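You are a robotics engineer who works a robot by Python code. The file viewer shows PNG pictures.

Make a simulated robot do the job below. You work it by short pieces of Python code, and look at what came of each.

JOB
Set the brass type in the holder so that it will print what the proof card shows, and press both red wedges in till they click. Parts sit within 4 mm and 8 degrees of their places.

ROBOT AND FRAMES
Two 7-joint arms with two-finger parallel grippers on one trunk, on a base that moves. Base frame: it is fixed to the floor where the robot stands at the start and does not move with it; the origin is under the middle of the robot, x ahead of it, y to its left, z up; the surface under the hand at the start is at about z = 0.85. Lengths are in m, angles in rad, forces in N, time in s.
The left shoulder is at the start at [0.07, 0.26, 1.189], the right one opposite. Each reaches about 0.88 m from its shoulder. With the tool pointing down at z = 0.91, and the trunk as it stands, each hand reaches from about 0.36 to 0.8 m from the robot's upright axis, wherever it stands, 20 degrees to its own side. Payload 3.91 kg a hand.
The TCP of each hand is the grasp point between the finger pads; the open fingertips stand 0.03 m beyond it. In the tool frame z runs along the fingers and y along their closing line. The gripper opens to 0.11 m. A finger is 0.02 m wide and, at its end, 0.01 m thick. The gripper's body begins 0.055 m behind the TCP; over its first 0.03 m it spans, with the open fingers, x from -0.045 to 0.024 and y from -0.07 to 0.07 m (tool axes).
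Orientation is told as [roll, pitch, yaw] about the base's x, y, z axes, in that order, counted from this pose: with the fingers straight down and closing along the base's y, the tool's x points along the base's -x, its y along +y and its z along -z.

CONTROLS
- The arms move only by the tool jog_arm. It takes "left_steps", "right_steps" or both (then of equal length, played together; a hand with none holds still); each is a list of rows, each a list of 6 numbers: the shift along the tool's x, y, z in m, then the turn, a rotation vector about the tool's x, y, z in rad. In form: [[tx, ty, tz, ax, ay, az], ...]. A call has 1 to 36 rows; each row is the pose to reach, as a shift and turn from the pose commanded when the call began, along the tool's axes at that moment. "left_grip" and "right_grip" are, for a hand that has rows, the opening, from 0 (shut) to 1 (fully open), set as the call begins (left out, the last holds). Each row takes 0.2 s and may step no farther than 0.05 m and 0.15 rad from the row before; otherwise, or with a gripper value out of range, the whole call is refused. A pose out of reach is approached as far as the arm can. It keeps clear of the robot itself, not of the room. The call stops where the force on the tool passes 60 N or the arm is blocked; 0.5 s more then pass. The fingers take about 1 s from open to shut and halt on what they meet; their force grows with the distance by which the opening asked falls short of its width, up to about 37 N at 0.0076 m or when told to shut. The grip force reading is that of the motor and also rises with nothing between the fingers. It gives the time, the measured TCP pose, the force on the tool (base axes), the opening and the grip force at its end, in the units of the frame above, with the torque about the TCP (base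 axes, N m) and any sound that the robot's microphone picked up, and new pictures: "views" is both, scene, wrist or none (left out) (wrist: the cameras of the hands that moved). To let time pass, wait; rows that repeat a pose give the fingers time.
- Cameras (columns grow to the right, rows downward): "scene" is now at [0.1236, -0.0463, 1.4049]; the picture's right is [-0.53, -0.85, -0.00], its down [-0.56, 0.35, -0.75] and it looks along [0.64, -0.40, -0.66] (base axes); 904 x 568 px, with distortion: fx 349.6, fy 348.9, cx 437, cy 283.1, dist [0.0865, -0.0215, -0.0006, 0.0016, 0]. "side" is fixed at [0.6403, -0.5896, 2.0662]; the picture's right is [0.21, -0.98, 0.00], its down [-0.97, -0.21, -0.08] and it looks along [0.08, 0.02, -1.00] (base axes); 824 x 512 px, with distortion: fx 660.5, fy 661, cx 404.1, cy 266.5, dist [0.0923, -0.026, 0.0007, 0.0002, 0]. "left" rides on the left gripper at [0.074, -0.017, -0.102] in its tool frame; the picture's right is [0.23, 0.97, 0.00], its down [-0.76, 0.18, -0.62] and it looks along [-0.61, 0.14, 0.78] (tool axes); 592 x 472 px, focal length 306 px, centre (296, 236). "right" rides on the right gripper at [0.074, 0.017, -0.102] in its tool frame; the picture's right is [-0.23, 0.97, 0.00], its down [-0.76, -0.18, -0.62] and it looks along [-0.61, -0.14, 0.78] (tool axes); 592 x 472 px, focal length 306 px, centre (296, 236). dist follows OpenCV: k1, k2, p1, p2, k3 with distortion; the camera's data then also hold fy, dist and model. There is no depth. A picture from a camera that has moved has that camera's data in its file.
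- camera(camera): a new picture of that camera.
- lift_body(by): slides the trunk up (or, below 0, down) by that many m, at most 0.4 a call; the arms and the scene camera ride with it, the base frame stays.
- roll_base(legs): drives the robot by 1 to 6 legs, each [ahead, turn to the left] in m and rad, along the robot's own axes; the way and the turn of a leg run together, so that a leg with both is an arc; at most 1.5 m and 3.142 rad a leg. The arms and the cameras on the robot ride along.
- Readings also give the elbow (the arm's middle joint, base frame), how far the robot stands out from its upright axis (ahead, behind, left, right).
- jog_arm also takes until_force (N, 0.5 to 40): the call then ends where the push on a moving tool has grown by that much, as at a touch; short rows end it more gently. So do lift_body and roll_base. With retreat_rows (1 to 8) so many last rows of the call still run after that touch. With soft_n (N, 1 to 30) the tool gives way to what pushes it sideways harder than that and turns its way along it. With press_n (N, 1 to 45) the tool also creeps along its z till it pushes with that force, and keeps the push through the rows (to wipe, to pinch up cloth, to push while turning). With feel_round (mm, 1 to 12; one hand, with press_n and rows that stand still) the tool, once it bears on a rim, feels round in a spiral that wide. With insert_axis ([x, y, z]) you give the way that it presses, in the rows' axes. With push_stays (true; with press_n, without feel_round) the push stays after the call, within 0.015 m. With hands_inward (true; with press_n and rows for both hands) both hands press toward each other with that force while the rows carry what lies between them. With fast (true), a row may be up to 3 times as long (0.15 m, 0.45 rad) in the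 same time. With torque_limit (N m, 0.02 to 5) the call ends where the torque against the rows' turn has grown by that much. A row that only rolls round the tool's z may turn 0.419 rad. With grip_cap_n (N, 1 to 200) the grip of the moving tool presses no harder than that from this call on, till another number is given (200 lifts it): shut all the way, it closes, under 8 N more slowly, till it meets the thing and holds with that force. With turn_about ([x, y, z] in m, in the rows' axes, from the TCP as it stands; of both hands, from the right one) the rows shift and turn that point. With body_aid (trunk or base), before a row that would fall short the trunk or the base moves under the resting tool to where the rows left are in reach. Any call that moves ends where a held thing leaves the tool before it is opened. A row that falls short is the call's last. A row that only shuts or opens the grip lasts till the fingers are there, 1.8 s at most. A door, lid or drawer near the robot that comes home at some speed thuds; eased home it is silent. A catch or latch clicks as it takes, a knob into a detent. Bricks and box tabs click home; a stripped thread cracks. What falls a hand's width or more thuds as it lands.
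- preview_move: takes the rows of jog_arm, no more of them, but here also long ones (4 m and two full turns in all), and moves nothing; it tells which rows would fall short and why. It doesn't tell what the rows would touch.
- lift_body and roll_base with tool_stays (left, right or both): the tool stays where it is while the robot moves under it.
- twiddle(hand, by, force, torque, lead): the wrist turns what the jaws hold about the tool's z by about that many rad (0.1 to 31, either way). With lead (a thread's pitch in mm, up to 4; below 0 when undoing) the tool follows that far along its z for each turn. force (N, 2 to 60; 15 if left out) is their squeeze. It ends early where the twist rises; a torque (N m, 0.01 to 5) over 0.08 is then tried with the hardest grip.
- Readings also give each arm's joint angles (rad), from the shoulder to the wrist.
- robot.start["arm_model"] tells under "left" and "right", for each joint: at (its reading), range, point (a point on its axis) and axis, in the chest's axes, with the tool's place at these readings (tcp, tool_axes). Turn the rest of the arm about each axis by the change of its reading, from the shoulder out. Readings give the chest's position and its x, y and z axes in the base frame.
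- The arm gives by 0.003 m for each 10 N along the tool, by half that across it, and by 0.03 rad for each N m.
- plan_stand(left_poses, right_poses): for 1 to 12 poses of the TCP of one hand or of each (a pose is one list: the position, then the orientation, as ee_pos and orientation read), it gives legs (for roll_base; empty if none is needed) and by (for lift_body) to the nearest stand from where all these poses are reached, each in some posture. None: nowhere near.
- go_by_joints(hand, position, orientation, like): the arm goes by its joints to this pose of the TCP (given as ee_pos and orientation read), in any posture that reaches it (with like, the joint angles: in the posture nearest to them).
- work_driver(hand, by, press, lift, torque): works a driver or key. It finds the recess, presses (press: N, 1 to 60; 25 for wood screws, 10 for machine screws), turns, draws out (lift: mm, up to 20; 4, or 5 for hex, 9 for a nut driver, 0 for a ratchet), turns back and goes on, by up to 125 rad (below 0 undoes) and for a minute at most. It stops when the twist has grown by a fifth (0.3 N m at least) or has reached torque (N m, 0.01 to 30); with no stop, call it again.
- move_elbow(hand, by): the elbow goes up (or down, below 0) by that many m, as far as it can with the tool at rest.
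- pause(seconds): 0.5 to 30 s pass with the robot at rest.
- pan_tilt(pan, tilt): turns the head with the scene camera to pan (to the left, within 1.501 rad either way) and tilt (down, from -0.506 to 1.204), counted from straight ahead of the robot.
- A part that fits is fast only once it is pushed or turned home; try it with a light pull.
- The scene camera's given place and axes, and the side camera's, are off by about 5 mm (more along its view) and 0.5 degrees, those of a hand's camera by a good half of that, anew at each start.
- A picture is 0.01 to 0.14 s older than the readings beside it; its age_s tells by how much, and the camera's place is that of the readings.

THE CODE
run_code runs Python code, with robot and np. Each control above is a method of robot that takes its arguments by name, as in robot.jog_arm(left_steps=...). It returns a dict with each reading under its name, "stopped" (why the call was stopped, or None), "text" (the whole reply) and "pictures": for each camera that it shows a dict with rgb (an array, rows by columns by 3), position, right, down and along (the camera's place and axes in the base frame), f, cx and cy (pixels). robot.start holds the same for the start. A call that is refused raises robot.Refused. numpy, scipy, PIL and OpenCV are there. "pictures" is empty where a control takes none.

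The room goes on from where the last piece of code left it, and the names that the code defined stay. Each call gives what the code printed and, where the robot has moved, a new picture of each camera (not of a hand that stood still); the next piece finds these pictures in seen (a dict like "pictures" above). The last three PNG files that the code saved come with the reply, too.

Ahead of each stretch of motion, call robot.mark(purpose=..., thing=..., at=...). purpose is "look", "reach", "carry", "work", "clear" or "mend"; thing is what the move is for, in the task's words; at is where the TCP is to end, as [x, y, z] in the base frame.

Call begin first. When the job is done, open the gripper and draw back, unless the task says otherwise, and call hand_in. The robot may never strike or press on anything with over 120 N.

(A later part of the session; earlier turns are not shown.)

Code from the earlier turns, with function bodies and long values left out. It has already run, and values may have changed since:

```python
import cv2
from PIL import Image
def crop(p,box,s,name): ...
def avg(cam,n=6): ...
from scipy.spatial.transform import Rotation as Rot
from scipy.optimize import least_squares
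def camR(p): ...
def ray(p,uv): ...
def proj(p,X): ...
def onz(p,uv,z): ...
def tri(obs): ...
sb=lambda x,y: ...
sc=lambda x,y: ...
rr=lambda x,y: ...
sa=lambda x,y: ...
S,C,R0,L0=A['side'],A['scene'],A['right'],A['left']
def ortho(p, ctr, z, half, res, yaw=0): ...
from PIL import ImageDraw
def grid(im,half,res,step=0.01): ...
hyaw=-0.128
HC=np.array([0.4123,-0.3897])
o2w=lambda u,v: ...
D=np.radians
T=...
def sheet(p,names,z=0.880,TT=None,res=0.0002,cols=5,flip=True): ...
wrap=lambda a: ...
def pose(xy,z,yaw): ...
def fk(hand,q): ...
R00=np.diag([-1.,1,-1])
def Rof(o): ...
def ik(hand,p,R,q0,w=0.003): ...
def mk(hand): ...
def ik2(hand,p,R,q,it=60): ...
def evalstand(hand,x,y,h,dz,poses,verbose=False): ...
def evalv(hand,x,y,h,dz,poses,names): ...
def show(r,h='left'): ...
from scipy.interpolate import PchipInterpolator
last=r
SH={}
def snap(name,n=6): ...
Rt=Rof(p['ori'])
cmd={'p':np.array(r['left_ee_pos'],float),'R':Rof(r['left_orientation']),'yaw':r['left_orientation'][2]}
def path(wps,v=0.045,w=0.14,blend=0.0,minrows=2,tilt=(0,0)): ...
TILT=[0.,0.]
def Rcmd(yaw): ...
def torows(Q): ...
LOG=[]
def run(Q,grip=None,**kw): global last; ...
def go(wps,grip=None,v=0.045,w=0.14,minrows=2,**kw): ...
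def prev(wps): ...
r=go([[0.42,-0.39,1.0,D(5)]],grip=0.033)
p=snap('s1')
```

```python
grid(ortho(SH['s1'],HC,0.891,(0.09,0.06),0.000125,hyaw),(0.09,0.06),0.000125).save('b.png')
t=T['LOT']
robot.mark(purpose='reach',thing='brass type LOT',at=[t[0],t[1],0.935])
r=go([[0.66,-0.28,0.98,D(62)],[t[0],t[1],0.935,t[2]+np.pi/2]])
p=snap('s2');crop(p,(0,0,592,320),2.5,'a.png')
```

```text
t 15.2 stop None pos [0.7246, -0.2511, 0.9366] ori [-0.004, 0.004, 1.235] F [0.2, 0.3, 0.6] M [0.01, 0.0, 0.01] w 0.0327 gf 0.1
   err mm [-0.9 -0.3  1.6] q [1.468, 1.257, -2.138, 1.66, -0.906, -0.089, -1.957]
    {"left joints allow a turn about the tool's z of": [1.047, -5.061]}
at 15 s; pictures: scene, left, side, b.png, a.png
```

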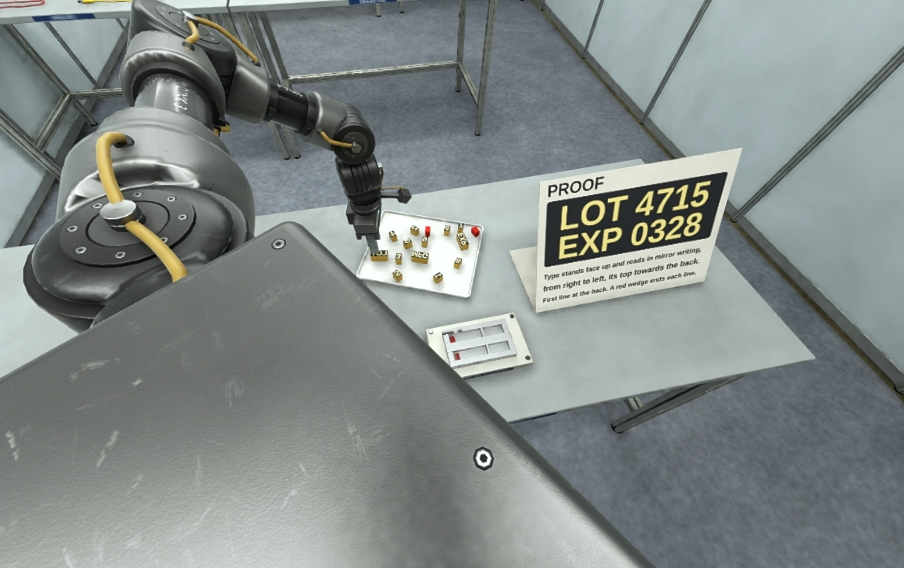

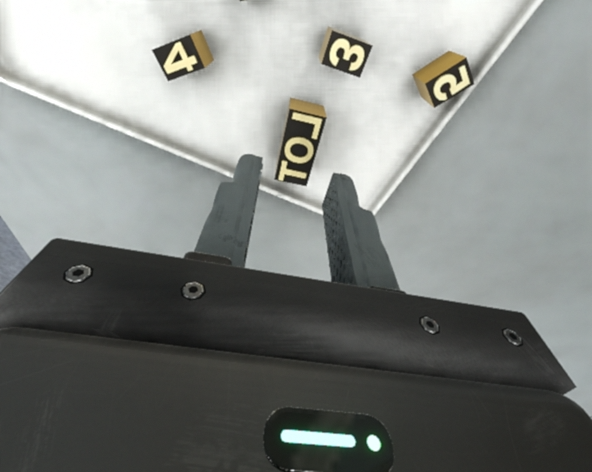

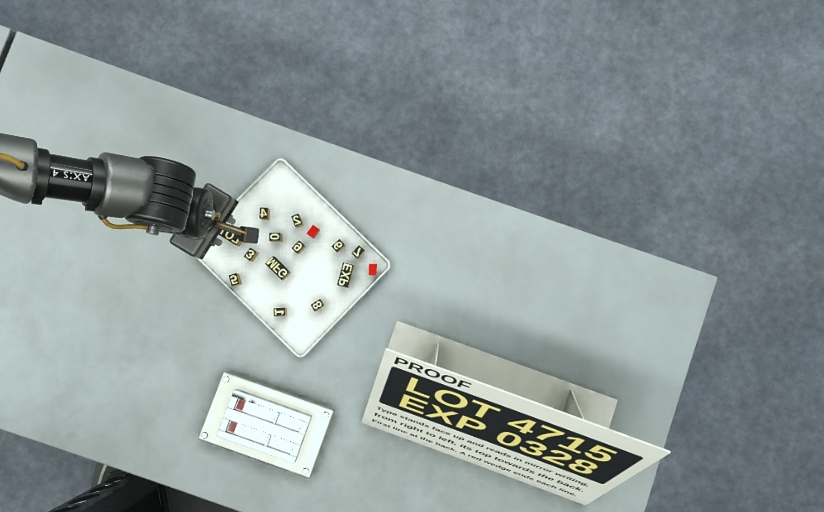

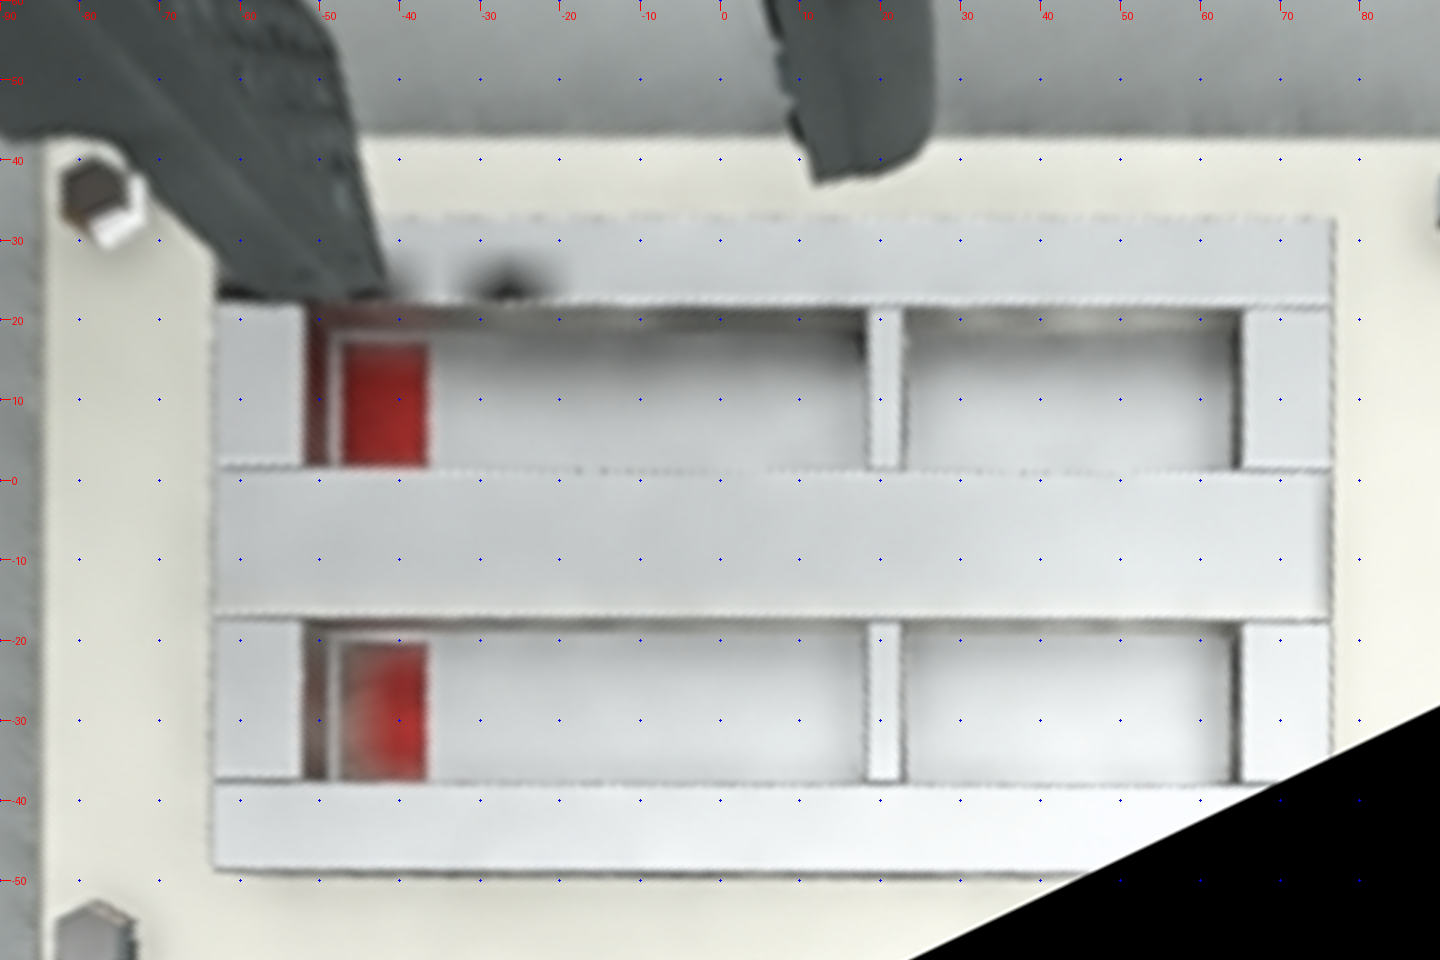

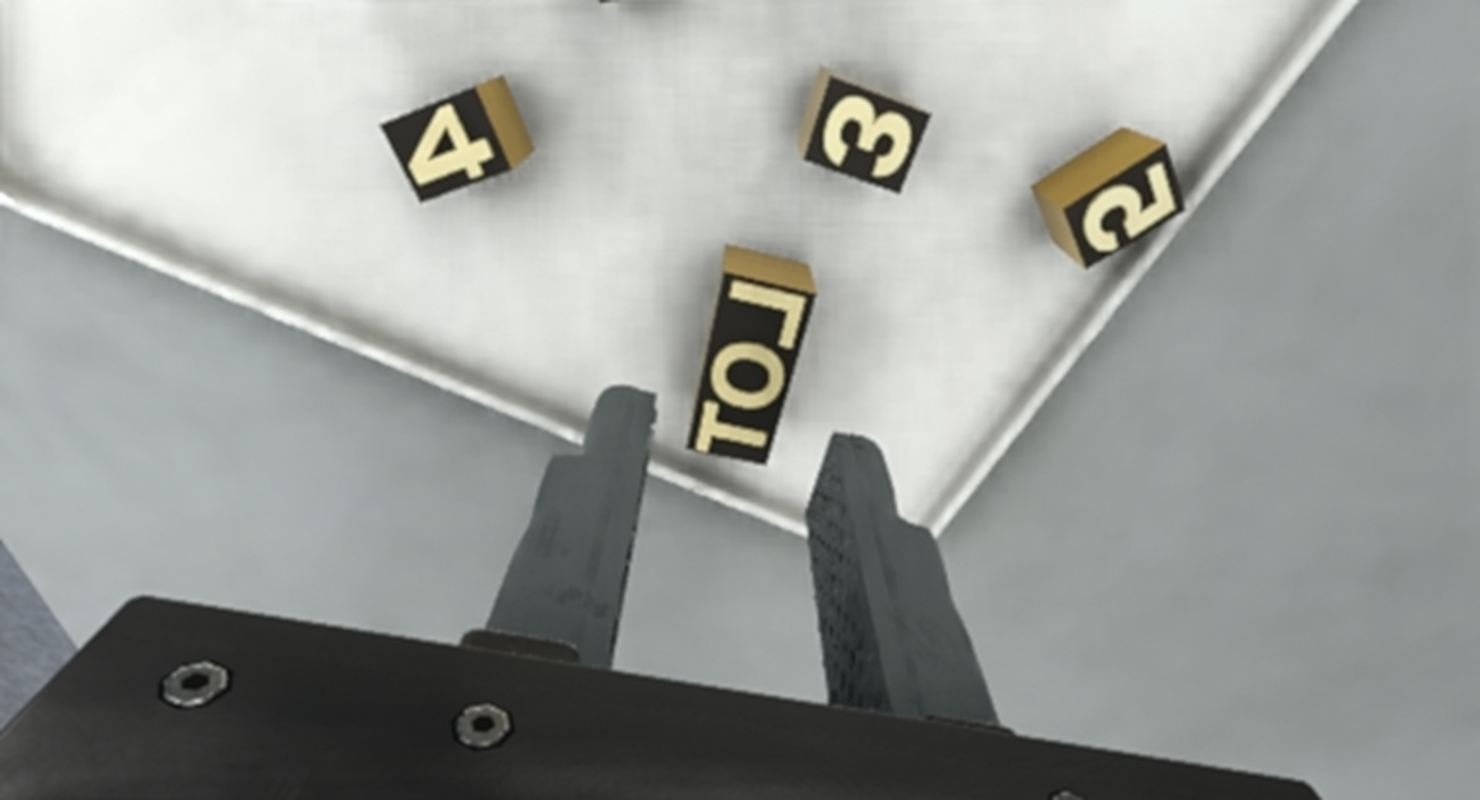

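```python
def tiles(items,name,s=10,half=20,cols=4):
    ims=[]
    for p,(u,v) in items:
        im=Image.fromarray(p['rgb']).crop((u-half,v-half,u+half,v+half)).resize((2*half*s,2*half*s),Image.BICUBIC)
        a=(255*(np.array(im)/255.)**0.6).astype(np.uint8);im=Image.fromarray(a);ImageDraw.Draw(im).text((2,2),'%d,%d'%(u-half,v-half),fill=(255,0,0));ims.append(np.array(im))
    while len(ims)%cols: ims.append(ims[0]*0)
    Image.fromarray(np.vstack([np.hstack(ims[i:i+cols]) for i in range(0,len(ims),cols)])).save(name)
tiles([(L0,(165,160)),(SH['s2'],(250,175)),(SH['s2'],(340,195)),(L0,(412,210))],'a.png',s=10,half=30,cols=2)
HE=[]
L0['tcp']=np.array(robot.start['left_ee_pos']);L0['ori']=np.array(robot.start['left_orientation'])
for p in [L0,*SH.values()]:
    Rt=Rof(p['ori']);HE.append(np.r_[Rt.T@(p['position']-p['tcp']),Rot.from_matrix(Rt.T@camR(p)).as_rotvec()])
print(np.array(HE));HE0=np.mean(HE,0)
def toolcam(he):
    R=Rot.from_rotvec(he[3:]).as_matrix();return dict(position=he[:3],right=R[:,0],down=R[:,1],along=R[:,2],f=306.1,cx=296.,cy=236.)
tc=toolcam(HE0)
for w in (0.11,0.0327): print(w,proj(tc,[[x,s*w/2,0.03] for s in(-1,1) for x in (0.01,-0.01)]).round(1).tolist())
sheet(SH['s2'],['LOT','4','3','5'],res=0.0001,cols=2,flip=False).save('b.png')
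grid(ortho(SH['s0'],HC,0.891,(0.11,0.075),0.0002,hyaw),(0.11,0.075),0.0002).save('c.png')
```

```text
[[ 0.0745 -0.0165 -0.1016 -0.5662 -0.4516  1.2885]
 [ 0.075  -0.0173 -0.1026 -0.5695 -0.4518  1.2875]
 [ 0.0746 -0.0161 -0.1038 -0.5674 -0.4531  1.2874]
 [ 0.0726 -0.018  -0.1015 -0.5683 -0.4503  1.2887]]
0.11 [[181.0, 145.5], [181.1, 184.0], [407.6, 193.7], [391.0, 225.1]]
0.0327 [[266.3, 163.6], [259.6, 199.4], [333.4, 177.9], [321.9, 211.6]]
at 15 s; pictures: a.png, b.png, c.png
```

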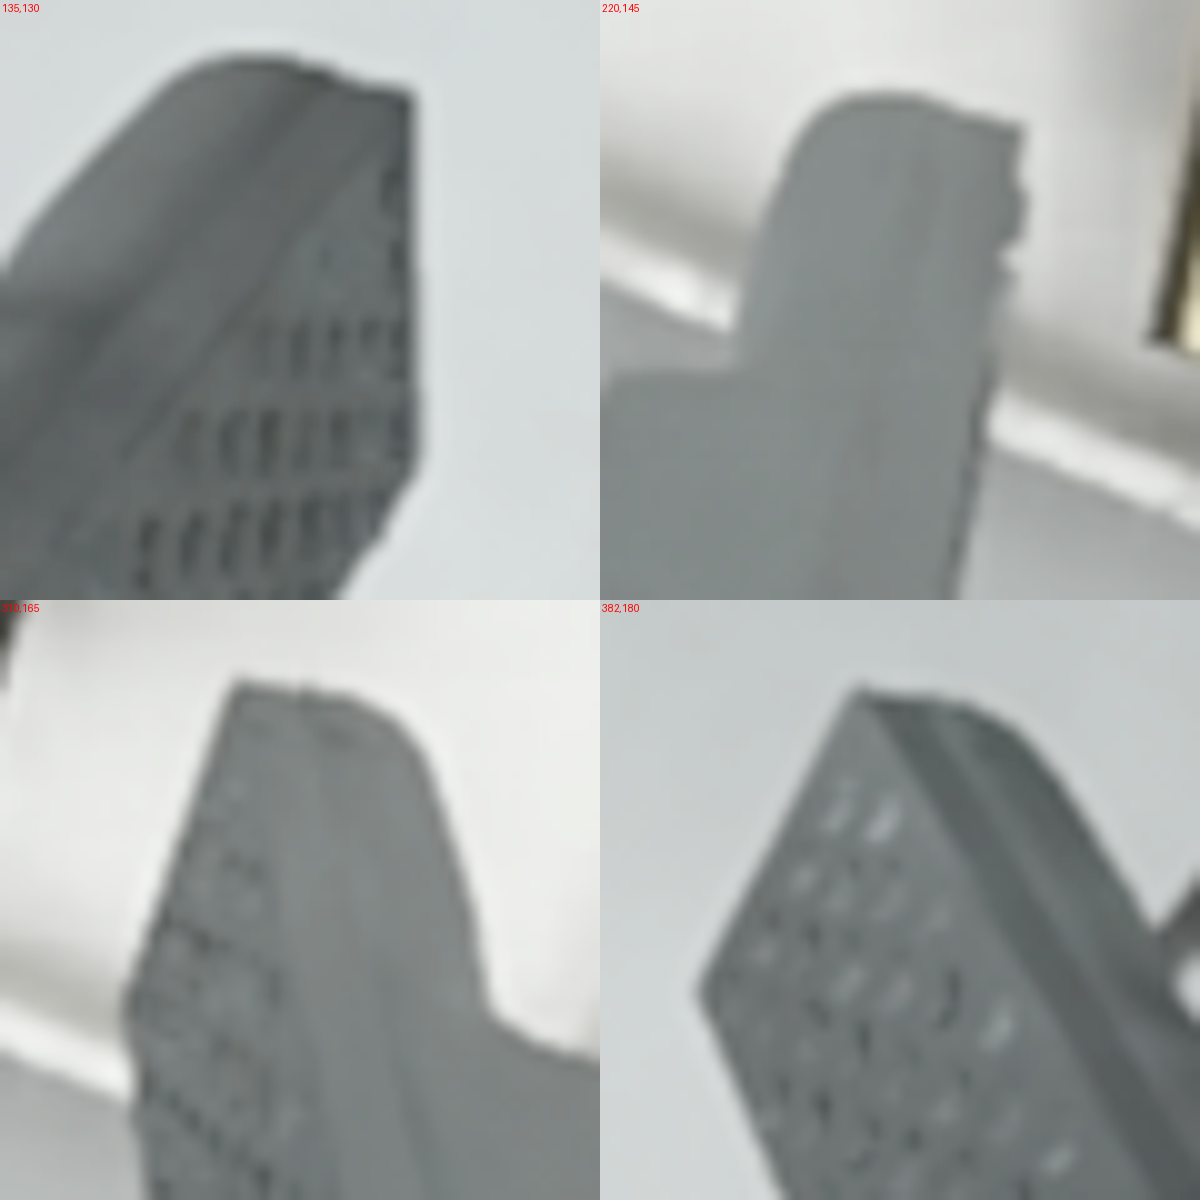

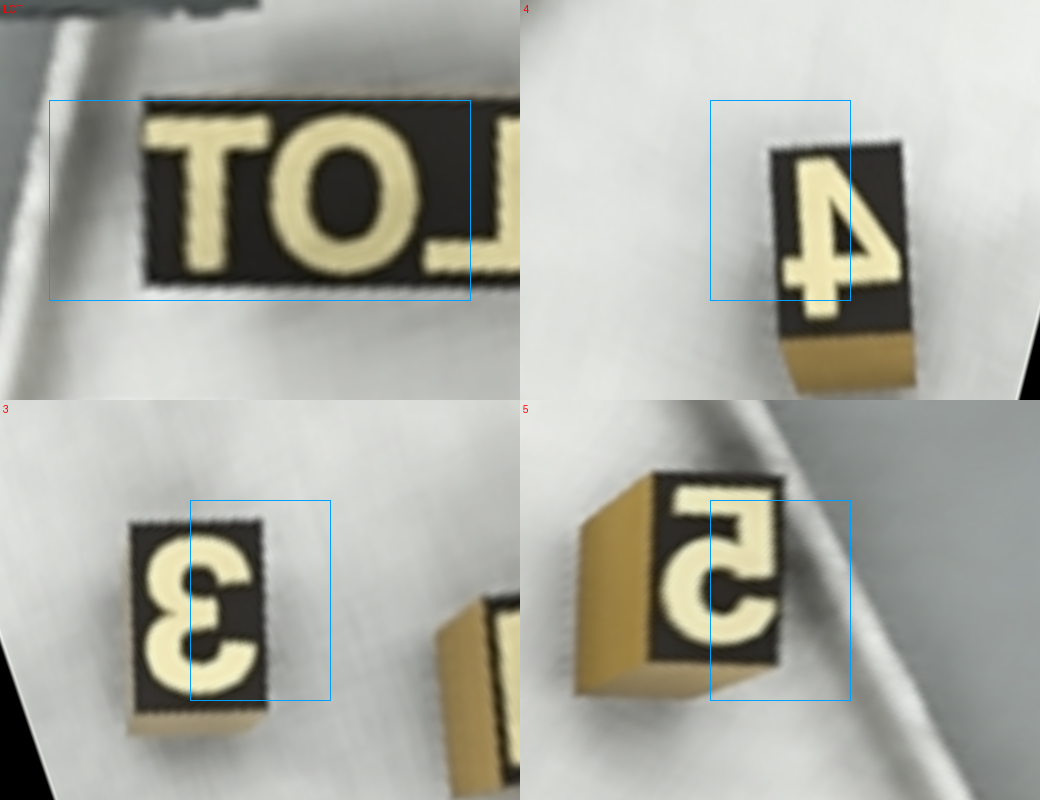

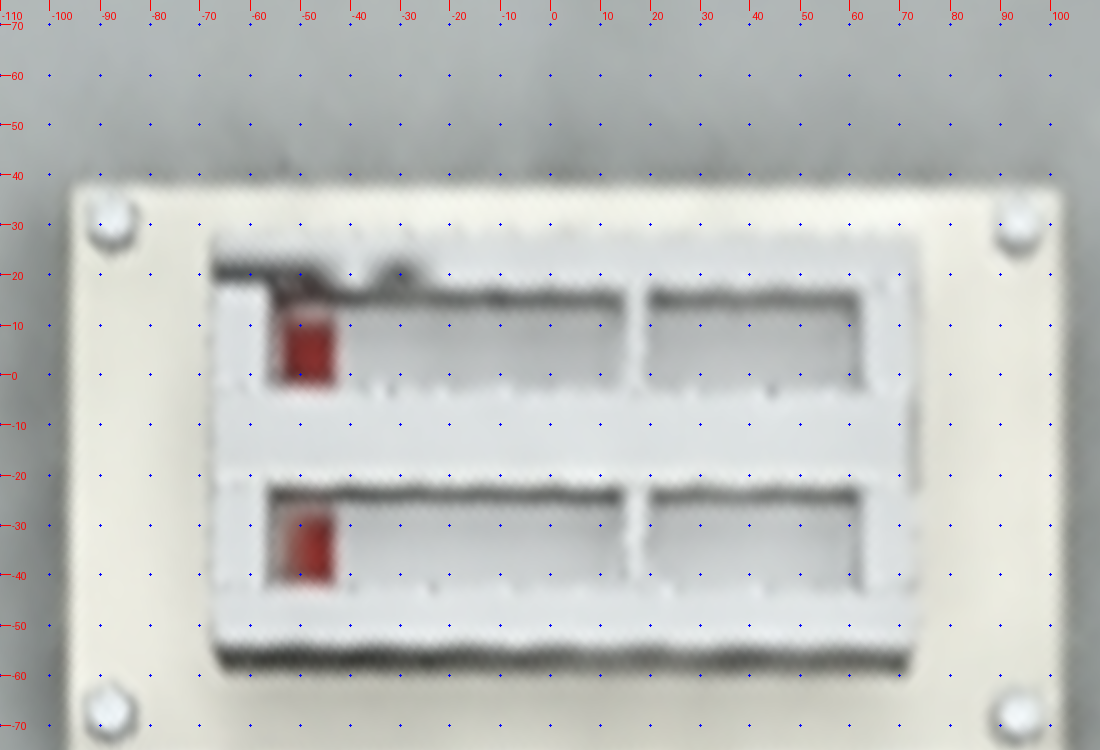

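```python
from scipy.ndimage import map_coordinates, gaussian_filter1d, gaussian_filter
HEn=np.r_[0.0742,-0.0172,-0.1021,HE0[3:]]
def toolpose(p):
    Rc=Rot.from_matrix(camR(p)).as_matrix();R1=Rc@Rot.from_rotvec(HEn[3:]).as_matrix().T;t1=p['position']-R1@HEn[:3]
    return t1,R1
for k,p in SH.items():
    t1,R1=toolpose(p);print(k,t1,Rot.from_matrix(R1@R00).as_euler('xyz'),p['tcp'],p['ori'])
def meanpose(p):
    t1,R1=toolpose(p);return (t1+p['tcp'])/2,Rot.from_matrix([R1,Rof(p['ori'])]).mean().as_matrix()
def mkcam(t,R,he,rgb=None):
    Rc=R@cv2.Rodrigues(np.array(he[3:]))[0];return dict(position=t+R@he[:3],right=Rc[:,0],down=Rc[:,1],along=Rc[:,2],f=306.1,cx=296.,cy=236.,rgb=rgb)
def corners(x,y,th,z,w,d):
    up=np.array([np.cos(th),np.sin(th),0]);rt=np.array([np.sin(th),-np.cos(th),0]);c=np.array([x,y,z])
    return np.array([c+a*w/2*rt+b*d/2*up for a,b in [(-1,1),(1,1),(1,-1),(-1,-1)]])
def edgepts(rgb,a,b,ctr,rng=2.5,red=False):
    im=rgb[...,0].astype(float)
    L=np.linalg.norm(b-a);t=(b-a)/L;n=np.array([-t[1],t[0]]);n*=np.sign(n@((a+b)/2-ctr));s=np.arange(-rng-2,rng+2.01,.1);out=[]
    for k in np.arange(2,L-1.9,1.0):
        q=a+t*k+s[:,None]*n
        if q.min()<1 or q[:,0].max()>591:continue
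        v=map_coordinates(im,[q[:,1]-.5,q[:,0]-.5],order=1);g=gaussian_filter1d(v,5,order=1)
        i=20+np.argmax(g[20:-20])
        if v[max(i-20,0):i-10].max()<75 and v[i+15]-v[i-15]>35:
            lo,hi=v[i-17],v[i+17];m=(lo+hi)/2;seg=v[i-12:i+13];j=np.argmax(seg>m)
            if j>0: out.append(a+t*k+n*(s[i-12+j-1]+.1*(m-seg[j-1])/(seg[j]-seg[j-1])))
    return np.array(out).reshape(-1,2)
def quad(rgb,c0,rng=2.5):
    c=np.array(c0,float)
    for it in range(3):
        ls=[];ns=[]
        for i in range(4):
            e=edgepts(rgb,c[i],c[(i+1)%4],c.mean(0),rng if it==0 else 1.2);ns.append(len(e))
            a,b=c[i],c[(i+1)%4];t=(b-a)/np.linalg.norm(b-a);n=np.array([-t[1],t[0]]);m=(a+b)/2
            if len(e)>=3:
                u=(e-m)@t;v=(e-m)@n;k=least_squares(lambda k:np.r_[v-k[0]-k[1]*u,k[1]*5],[np.median(v),0],loss='cauchy',f_scale=.25).x
                a=a+n*(k[0]+k[1]*((a-m)@t));b=b+n*(k[0]+k[1]*((b-m)@t))
            ls.append(np.cross([*a,1],[*b,1]))
        c=np.array([(lambda h:h[:2]/h[2])(np.cross(ls[i-1],ls[i])) for i in range(4)])
    return c,ns
OB={}  # (view,piece)->4 corner pixels
for n,c in {'LOT':[(686,449),(724,273),(816,293),(766,464)],'4':[(421,203),(380,125),(474,86),(512,168)],'3':[(931,114),(900,193),(803,159),(830,76)],'5':[(1166,143),(1186,208),(1088,269),(1063,209)]}.items():
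    q,ns=quad(SH['s2']['rgb'],np.array(c)/2.5,1.5);OB['s2',n]=q;print(n,ns,(q-np.array(c)/2.5).round(1).tolist())
FING=[(0.11,-1,1,176.6,138.8),(0.11,-1,-1,177.0,177.5),(0.11,1,1,407.7,188.2),(0.11,1,-1,391.5,219.0),(0.0327,-1,1,262.7,157.6),(0.0327,1,1,333.5,172.7),(0.0327,1,-1,322.2,206.0)]
def o2px(p,ctr,z,res,c0,yaw,uv):
    uv=np.array(uv,float);up=np.array([np.cos(yaw),np.sin(yaw)]); rt=np.array([np.sin(yaw),-np.cos(yaw)])
    X=np.array(ctr)+(uv[:,:1]-c0[0])*res*rt+(c0[1]-uv[:,1:])*res*up;return proj(p,np.c_[X,np.full(len(X),z)])
PT={} # (view,name)->pixel of free points
for n,q in zip(['FL','BR','bL0','bR1','bR0','fL1','fL0','fR1','fR0'],o2px(SH['s1'],HC,.891,.000125,(720,480),hyaw,[(214,870),(1332,218),(304,466),(1243,307),(1243,469),(304,617),(303,780),(1242,620),(1242,784)])):PT['s1','H'+n]=q
for n,q in zip(['FL','BR','bL0','bR1','bR0','fL1','fL0','fR1','fR0'],o2px(SH['s0'],HC,.891,.0002,(550,375),hyaw,[(213,645),(917,235),(270,387),(861,289),(861,391),(269,483),(269,586),(861,485),(861,588)])):PT['s0','H'+n]=q
for n,q in zip(['BL','BR','FL'],o2px(SH['s0'],HC,.891,.0002,(550,375),hyaw,[(111,218),(1017,221),(109,709)])):PT['s0','bolt'+n]=q
for n,q in zip(['BL','BR','FL'],[(914,504),(367,261),(1117,224)]):PT['s1','bolt'+n]=np.array(q)/2.5
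grid(ortho(SH['s0'],(0.69,-0.385),0.880,(0.17,0.12),0.00025,0),(0.17,0.12),0.00025,0.02).save('c.png')
```

```text
s0 [ 0.185  -0.4247  1.3708] [ 0.001  -0.0001 -1.1374] [ 0.1852 -0.4253  1.3702] [ 0.     0.001 -1.138]
s1 [ 0.4202 -0.3886  1.0023] [-0.0012 -0.0028  0.091 ] [ 0.4206 -0.3896  1.0005] [ 0.    -0.002  0.091]
s2 [ 0.7257 -0.2498  0.936 ] [-0.0028  0.0048  1.2349] [ 0.7246 -0.2511  0.9366] [-0.004  0.004  1.235]
LOT [69, 4, 68, 23] [[0.1, -0.0], [0.1, -0.5], [0.1, 0.6], [-0.0, 0.4]]
4 [23, 32, 33, 29] [[-0.2, -0.2], [0.1, 0.0], [0.4, 0.2], [-0.1, 0.7]]
3 [31, 37, 32, 40] [[0.1, 0.2], [-0.3, 0.3], [0.3, 0.4], [0.2, 0.1]]
5 [24, 15, 22, 40] [[-0.1, 0.6], [0.2, 0.8], [-0.7, 0.0], [0.1, 0.1]]
at 15 s; pictures: c.png
```

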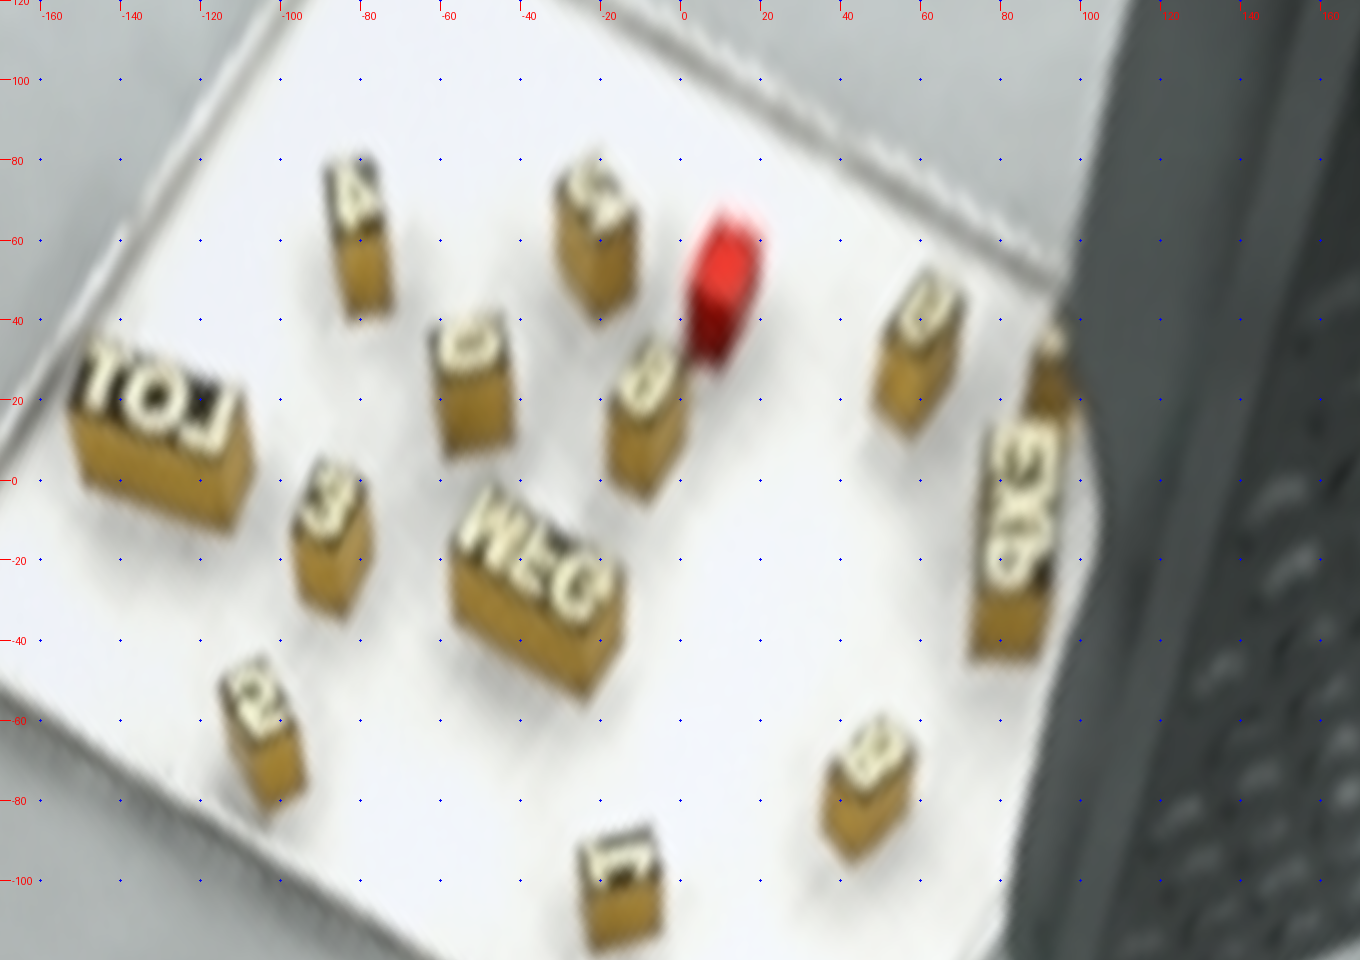

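```python
T0={k:np.array(v) for k,v in T.items()}
CEN={}
for n,uv in {'LOT':(160,398),'4':(352,196),'2':(598,193),'0':(470,344),'3':(330,503),'5':(256,700),'1':(618,862),'8':(875,754),'EXP':(1020,504),'MFG':(538,558),'a':(648,378),'b':(927,306)}.items():
    CEN['s0',n]=o2px(SH['s0'],(0.69,-0.385),.88,.00025,(680,480),0,[uv])[0]
BOT=[('s2','5',0,(1126/2.5,126/2.5)),('s2','5',3,(1031/2.5,188/2.5)),('s2','LOT',1,(726/2.5,244/2.5)),('s2','4',2,(503/2.5,74/2.5)),('s2','4',3,(536/2.5,150/2.5))]
def hpt(v,n):
    Lx,Ly,pi,sw,ex=v['hd'][:5];bx,by,bz=v['bd']
    if n.startswith('bolt'): a,b,c=bx*(1 if n[5]=='R' else -1),by*(1 if n[4]=='B' else -1),bz
    elif len(n)==3: a,b,c=Lx*(1 if n[2]=='R' else -1),Ly*(1 if n[1]=='B' else -1),0
    else: a,b,c={'R':ex,'L':-ex,'M':v['hd'][5],'N':v['hd'][6]}[n[2]],pi/2*(1 if n[1]=='b' else -1)+sw/2*(1 if n[3]=='1' else -1),0
    return hw(v['H'],a,b,c)
def hw(H,a,b,c=0):
    th=H[3];return np.array([H[0]+a*np.sin(th)+b*np.cos(th),H[1]-a*np.cos(th)+b*np.sin(th),H[2]+c])
V={'he':HEn.copy(),'fg':np.array([0.01,0.03,0.0005]),'H':np.array([0.403,-0.395,0.889,-0.13]),'hd':np.array([.07,.041,.04,.0205,.059,.012,.016]),'bd':np.array([.093,.051,-.012]),
   'td':np.array([0.878,0.0135,0.041,0.0195,0.0235]),'sim':np.array([-.008,-.005,0,0.])}
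for n in T0: V['T'+n]=T0[n].copy()
def viewcam(v,k):
    p=SH[k]
    if 'mp' not in p:p['mp']=meanpose(p)
    t,R=p['mp'];d=v.get('v'+k,np.zeros(6));return mkcam(t+d[:3],cv2.Rodrigues(np.array(d[3:]))[0]@R,v['he'],p['rgb'])
EXTRA=[]
def resid(v,split=False):
    o={}
    o['he']=np.r_[(v['he'][:3]-HEn[:3])/.003,(v['he'][3:]-HEn[3:])/.006]
    o['fgp']=(v['fg']-[.01,.03,.0005])/[.001,.001,.001]
    tc=toolcam(v['he']);a,z,g=v['fg']
    o['fing']=((proj(tc,[[f[2]*a,f[1]*(f[0]/2+g),z] for f in FING])-[f[3:] for f in FING])/.4).ravel()
    ks=sorted({k[0] for k in [*OB,*PT,*CEN]});cams={k:viewcam(v,k) for k in ks}
    o['view']=np.concatenate([v['v'+k]/np.r_[[.0007]*3,[.0015]*3]/(2 if k=='s0' else 1) for k in ks])
    zt,wd,ww,dd,hh=v['td'];W=lambda n:ww if len(n)==3 else wd
    o['ob']=np.concatenate([((proj(cams[k],corners(*v['T'+n],zt,W(n),dd))-q)/.3).ravel() for (k,n),q in OB.items()])
    o['bot']=np.concatenate([(proj(cams[k],corners(*v['T'+n],zt-hh,W(n),dd)[i])[0]-q)/.6 for k,n,i,q in BOT])
    o['cen']=np.concatenate([(proj(cams[k],[*v['T'+n][:2],zt])[0]-q)/.4 for (k,n),q in CEN.items()])
    o['pt']=np.concatenate([(proj(cams[k],hpt(v,n))[0]-q)/.4 for (k,n),q in PT.items()])
    sx,sy,sr,ss=v['sim'];M=np.array([[1+ss,-sr],[sr,1+ss]]);c=np.array([.7,-.38])
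    o['side']=np.r_[np.concatenate([np.r_[(M@(T0[n][:2]-c)+c+[sx,sy]-v['T'+n][:2])/.0006,(T0[n][2]+sr-v['T'+n][2])/.04] for n in T0]),sr/.02,ss/.006]
    for i,f in enumerate(EXTRA):o['x%d'%i]=np.atleast_1d(f(v))
    return o if split else np.concatenate(list(o.values()))
def BA(pr=('he','fg','H','hd','bd','td','sim')):
    for k in {k[0] for k in [*OB,*PT,*CEN]}:V.setdefault('v'+k,np.zeros(6))
    ks=list(V);ix=np.cumsum([0]+[len(V[k]) for k in ks]);un=lambda x:{k:x[ix[i]:ix[i+1]] for i,k in enumerate(ks)}
    s=least_squares(lambda x:resid(un(x)),np.concatenate([V[k] for k in ks]),x_scale='jac',loss='soft_l1',f_scale=2,max_nfev=25)
    V.update(un(s.x));sd=un(np.sqrt(np.diag(np.linalg.pinv(s.jac.T@s.jac))))
    for k in pr:print(k,V[k],'+-',sd[k])
    print({k:round(float(np.sqrt(np.mean(x**2))),2) for k,x in resid(V,True).items()})
BA();print(HEn);print(V['TLOT'],V['vs2'],cmd)
```

```text
code17:44: RuntimeWarning: invalid value encountered in sqrt
  V.update(un(s.x));sd=un(np.sqrt(np.diag(np.linalg.pinv(s.jac.T@s.jac))))
he [ 0.0721 -0.016  -0.1032 -0.5724 -0.4523  1.289 ] +- [0.0005 0.0004 0.0011 0.0028 0.0027 0.0018]
fg [0.0097 0.0301 0.0008] +- [0.0001 0.001  0.0002]
H [ 0.4071 -0.3931  0.8876 -0.1326] +- [0.0008 0.0006 0.0019 0.0024]
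hd [  0.071    0.0417   0.0399   0.0207   0.0597 860.1488   6.6882] +- [0.0004 0.0003 0.0003 0.0002 0.0003    nan    nan]
bd [ 0.094   0.051  -0.0144] +- [0.0005 0.0003 0.0007]
td [0.8768 0.0137 0.0414 0.0196 0.0205] +- [0.0015 0.0001 0.0003 0.0001 0.0006]
sim [-0.0032 -0.0038 -0.0011  0.0017] +- [0.0008 0.0007 0.0041 0.0035]
{'he': 0.48, 'fgp': 0.24, 'fing': 0.44, 'view': 0.18, 'ob': 0.41, 'bot': 0.9, 'cen': 0.61, 'pt': 0.49, 'side': 0.33}
[ 0.0742 -0.0172 -0.1021 -0.5678 -0.4517  1.288 ]
[ 0.7222 -0.2546 -0.3411] [-0.0001 -0.0001 -0.      0.0004 -0.0003  0.    ] {'p': array([ 0.7255, -0.2508,  0.935 ]), 'R': array([[-0.3322, -0.9432,  0.    ],
       [-0.9432,  0.3322,  0.    ],
       [ 0.    ,  0.    , -1.    ]]), 'yaw': np.float64(1.2322024519079964)}
at 15 s; pictures: none, as the robot has not moved
```

```python
V['hd'][5:]=[0.012,0.0163]
EXTRA.append(lambda v:(v['hd'][5:]-[0.012,0.0163])/0.001)
t=V['TLOT']
robot.mark(purpose='reach',thing='brass type LOT',at=[t[0],t[1],0.898])
r=go([[t[0],t[1],0.912,t[2]+np.pi/2],[t[0],t[1],0.898,t[2]+np.pi/2]],v=0.015)
p=snap('s3')
def zoom(k,name='a.png',box=(196,90,396,260),s=6,polys=(),gam=0.75):
    p=SH[k];im=Image.fromarray((255*(p['rgb']/255.)**gam).astype(np.uint8)).crop(box);im=im.resize((im.width*s,im.height*s),Image.BICUBIC);d=ImageDraw.Draw(im)
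    for q in polys:
        for x,y in (np.array(q)-box[:2])*s: d.ellipse([x-2,y-2,x+2,y+2],fill=(0,120,255))
    im.save(name)
def dims(n): return (V['td'][2] if len(n)==3 else V['td'][1]),V['td'][3]
def pred(k,n): return proj(viewcam(V,k),corners(*V['T'+n],V['td'][0],*dims(n)))
zoom('s3',polys=[pred('s3','LOT')])
```

```text
t 16.4 stop None pos [0.7235, -0.2551, 0.8988] ori [-0.004, 0.004, 1.235] F [0.3, -0.1, 0.4] M [0.0, 0.01, 0.02] w 0.0327 gf 0.1
   err mm [ 1.3 -0.5  0.8] q [1.365, 1.196, -2.143, 1.585, -0.803, -0.087, -1.962]
    {"left joints allow a turn about the tool's z of": [1.047, -5.061]}
at 16 s; pictures: scene, left, side, a.png
```

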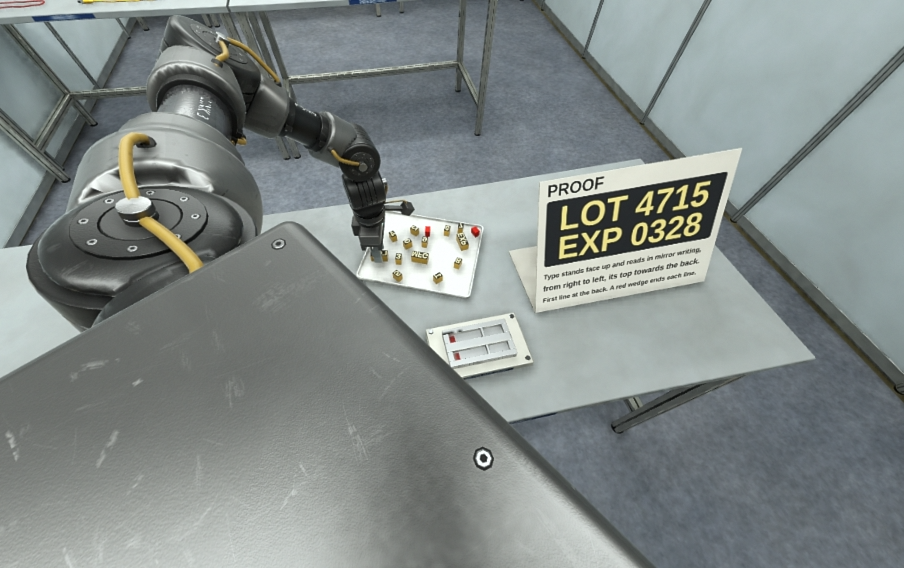

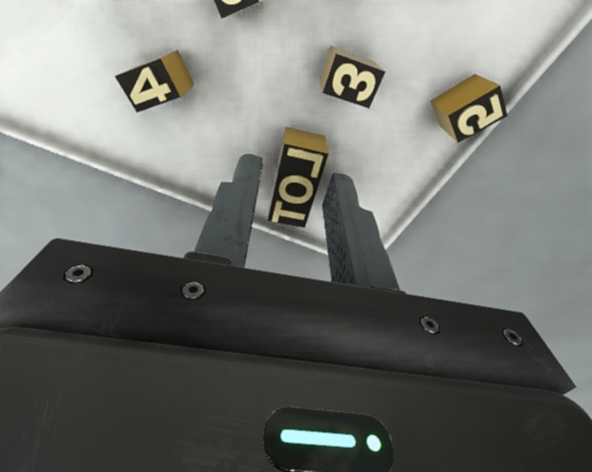

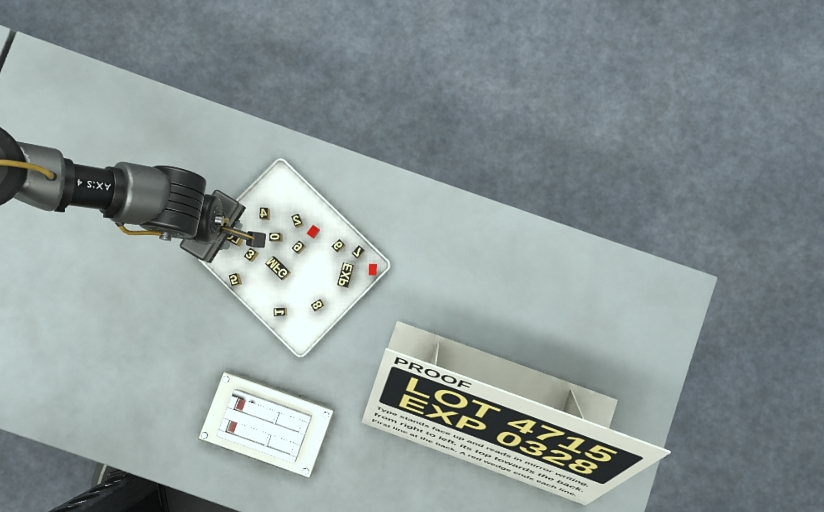

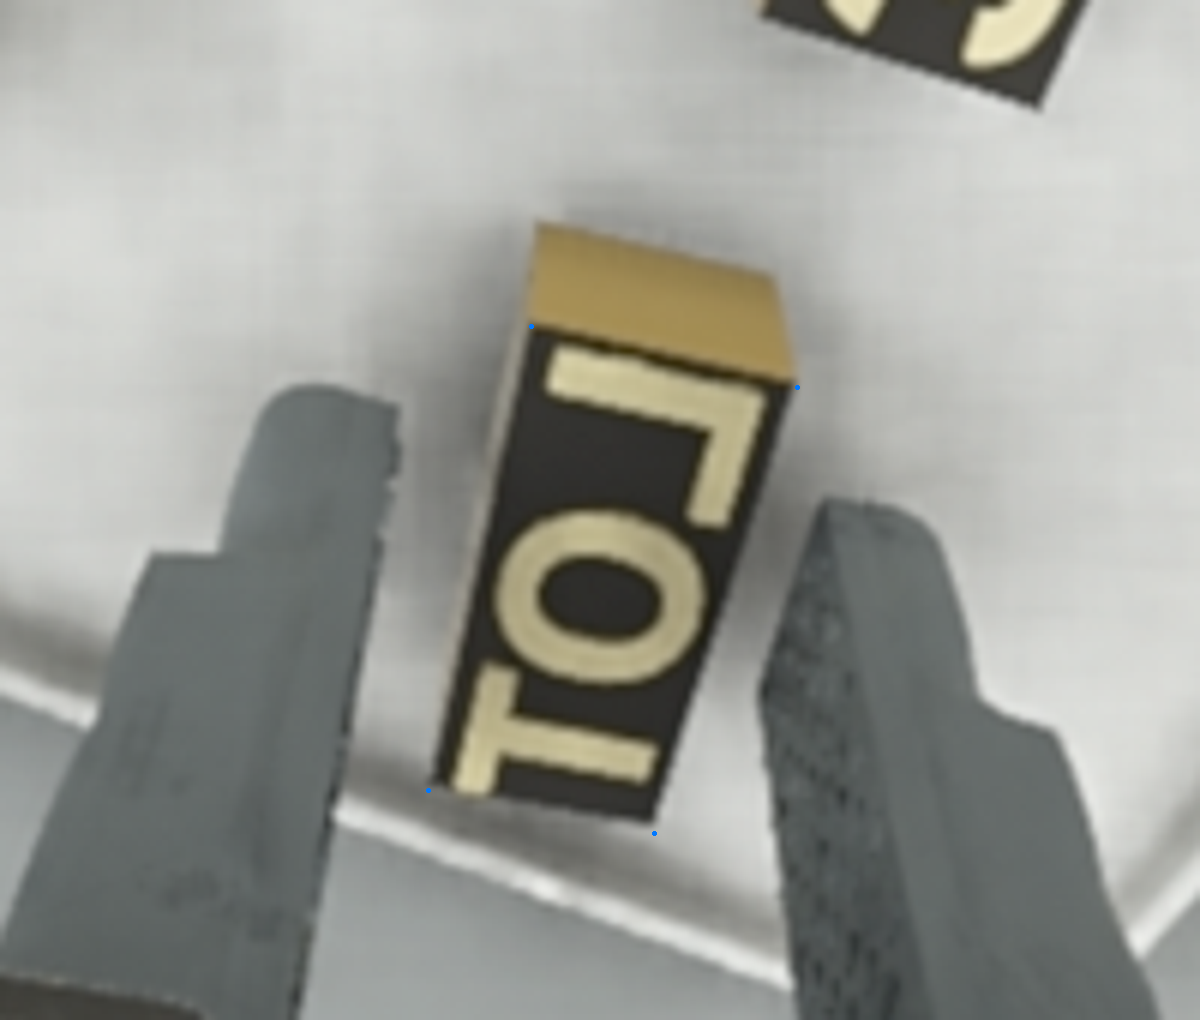

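```python
def findpiece(k,n,search=0.005,cam=None,z=None,pose0=None,dth=5):
    cam=cam or viewcam(V,k);z=V['td'][0] if z is None else z;x,y,th=V['T'+n] if pose0 is None else pose0;w,d=dims(n);res=0.0002;best=None
    nw,nd=int(round(w/res)),int(round(d/res));m=5
    tp=np.zeros((nd+2*m,nw+2*m),np.float32);tp[:]=1;tp[m:-m,m:-m]=-1;tp[m+4:-m-4,m+4:-m-4]=0;tp[tp>0]/=(tp>0).sum();tp[tp<0]/=(tp<0).sum()
    for a in D(np.arange(-dth,dth+.1,1)):
        hx,hy=(nw/2+m)*res+search,(nd/2+m)*res+search
        im=np.clip(ortho(cam,(x,y),z,(hx,hy),res,th+a)[...,0].astype(np.float32),45,115)
        s=cv2.matchTemplate(im,tp,cv2.TM_CCORR);j,i=np.unravel_index(s.argmax(),s.shape)
        if best is None or s.max()>best[0]:
            u=i*res-search;v=search-j*res;t=th+a;best=(s.max(),x+u*np.sin(t)+v*np.cos(t),y-u*np.cos(t)+v*np.sin(t),t)
    c0=proj(cam,corners(*best[1:],z,w,d));q,ns=quad(cam['rgb'],c0,1.5)
    return q,ns,best[0],np.abs(q-c0).max()
GONE=set()
def addview(k):
    for n in T0:
        if n in GONE or n[0]=='w':continue
        c=pred(k,n)
        if c.min()<4 or c[:,0].max()>588 or c[:,1].max()>245:continue
        cx,cy=c.mean(0)
        if c[:,1].max()>150 and 170<cx<420 and not 275<cx<320:continue
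        q,ns,sc_,dv=findpiece(k,n)
        ok=sc_>35 and dv<2 and min(ns)>=3
        print(k,n,ns,round(sc_),round(dv,1),ok)
        if ok:OB[k,n]=q
def intool(k,n):
    p=SH[k];t,R=p['mp'];d=V['v'+k];R=cv2.Rodrigues(d[3:].copy())[0]@R;t=t+d[:3]
    return (R.T@(np.r_[V['T'+n][:2],V['td'][0]]-t)*1000).round(2),np.degrees(wrap(V['T'+n][2]+np.pi/2-Rot.from_matrix(R@R00).as_euler('xyz')[2])).round(2)
addview('s3');BOT+=[('s3','LOT',1,(196+539/6,90+220/6)),('s3','LOT',2,(196+774/6,90+274/6))]
BA();print(intool('s3','LOT'))
```

```text
s3 LOT [76, 38, 74, 26] 47 0.5 True
s3 4 [34, 46, 40, 37] 52 0.7 True
s3 5 [28, 21, 26, 57] 47 0.5 True
s3 3 [37, 46, 38, 49] 51 0.6 True
he [ 0.0723 -0.016  -0.1032 -0.573  -0.4528  1.2887] +- [0.0005 0.0003 0.0011 0.0026 0.0025 0.0017]
fg [0.0097 0.0301 0.0008] +- [0.0001 0.001  0.0002]
H [ 0.407  -0.3932  0.8875 -0.1324] +- [0.0008 0.0006 0.0019 0.0024]
hd [0.071  0.0417 0.0399 0.0207 0.0597 0.012  0.0163] +- [0.0004 0.0003 0.0003 0.0002 0.0003 0.001  0.001 ]
bd [ 0.094   0.051  -0.0144] +- [0.0005 0.0003 0.0007]
td [0.8763 0.0137 0.0415 0.0197 0.0208] +- [0.0014 0.0001 0.0003 0.0001 0.0004]
sim [-0.003  -0.0038 -0.0008  0.0019] +- [0.0007 0.0006 0.004  0.0035]
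{'he': 0.5, 'fgp': 0.25, 'fing': 0.44, 'view': 0.3, 'ob': 0.37, 'bot': 0.81, 'cen': 0.61, 'pt': 0.49, 'side': 0.33, 'x0': 0.0}
(array([ 0.44,  0.72, 23.1 ]), np.float64(-0.32))
at 16 s; pictures: none, as the robot has not moved
```

```python
def here(): return [*cmd['p'],cmd['yaw']]
r=run([here()],grip=0.0,grip_cap_n=22)
p=snap('s4');zoom('s4','b.png')
if 0.015<r['left_grip_width']<0.022:
    g=hw(V['H'],0.038,0.02);Y=V['H'][3]+np.pi/2;c=cmd['p']
    robot.mark(purpose='carry',thing='brass type LOT',at=[g[0],g[1],0.924])
    r=go([[c[0],c[1],0.925,cmd['yaw']],[c[0]-.04,c[1]-.02,0.955,cmd['yaw']+.02],[g[0]+.02,g[1]+.01,0.957,Y],[g[0],g[1],0.938,Y]])
    p=snap('s5');crop(p,(0,0,592,320),2.5,'a.png')
```

```text
t 17.4 stop None pos [0.7233, -0.2539, 0.8994] ori [-0.004, 0.004, 1.225] F [0.8, -0.1, -0.1] M [-0.02, 0.0, 0.01] w 0.0193 gf 21.8
   err mm [1.1 0.7 1.4] q [1.363, 1.196, -2.143, 1.585, -0.801, -0.087, -1.97]
    {'left_mean force': [0.04, 0.02, -0.11], 'right_mean force': [-0.1, -0.07, 0.05], "left joints allow a turn about the tool's z of": [1.047, -5.061]}
t 20.1 stop None pos [0.4214, -0.4322, 0.937] ori [-0.001, 0.006, 1.434] F [0.1, 0.3, -2.0] M [-0.02, 0.01, 0.02] w 0.0195 gf 21.3
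   err mm [-0.4  1.3 -1. ] q [1.381, 0.497, -1.972, 1.918, -1.155, -0.326, -0.752]
    {"left joints allow a turn about the tool's z of": [2.269, -3.84]}
at 20 s; pictures: scene, left, side, b.png, a.png
```

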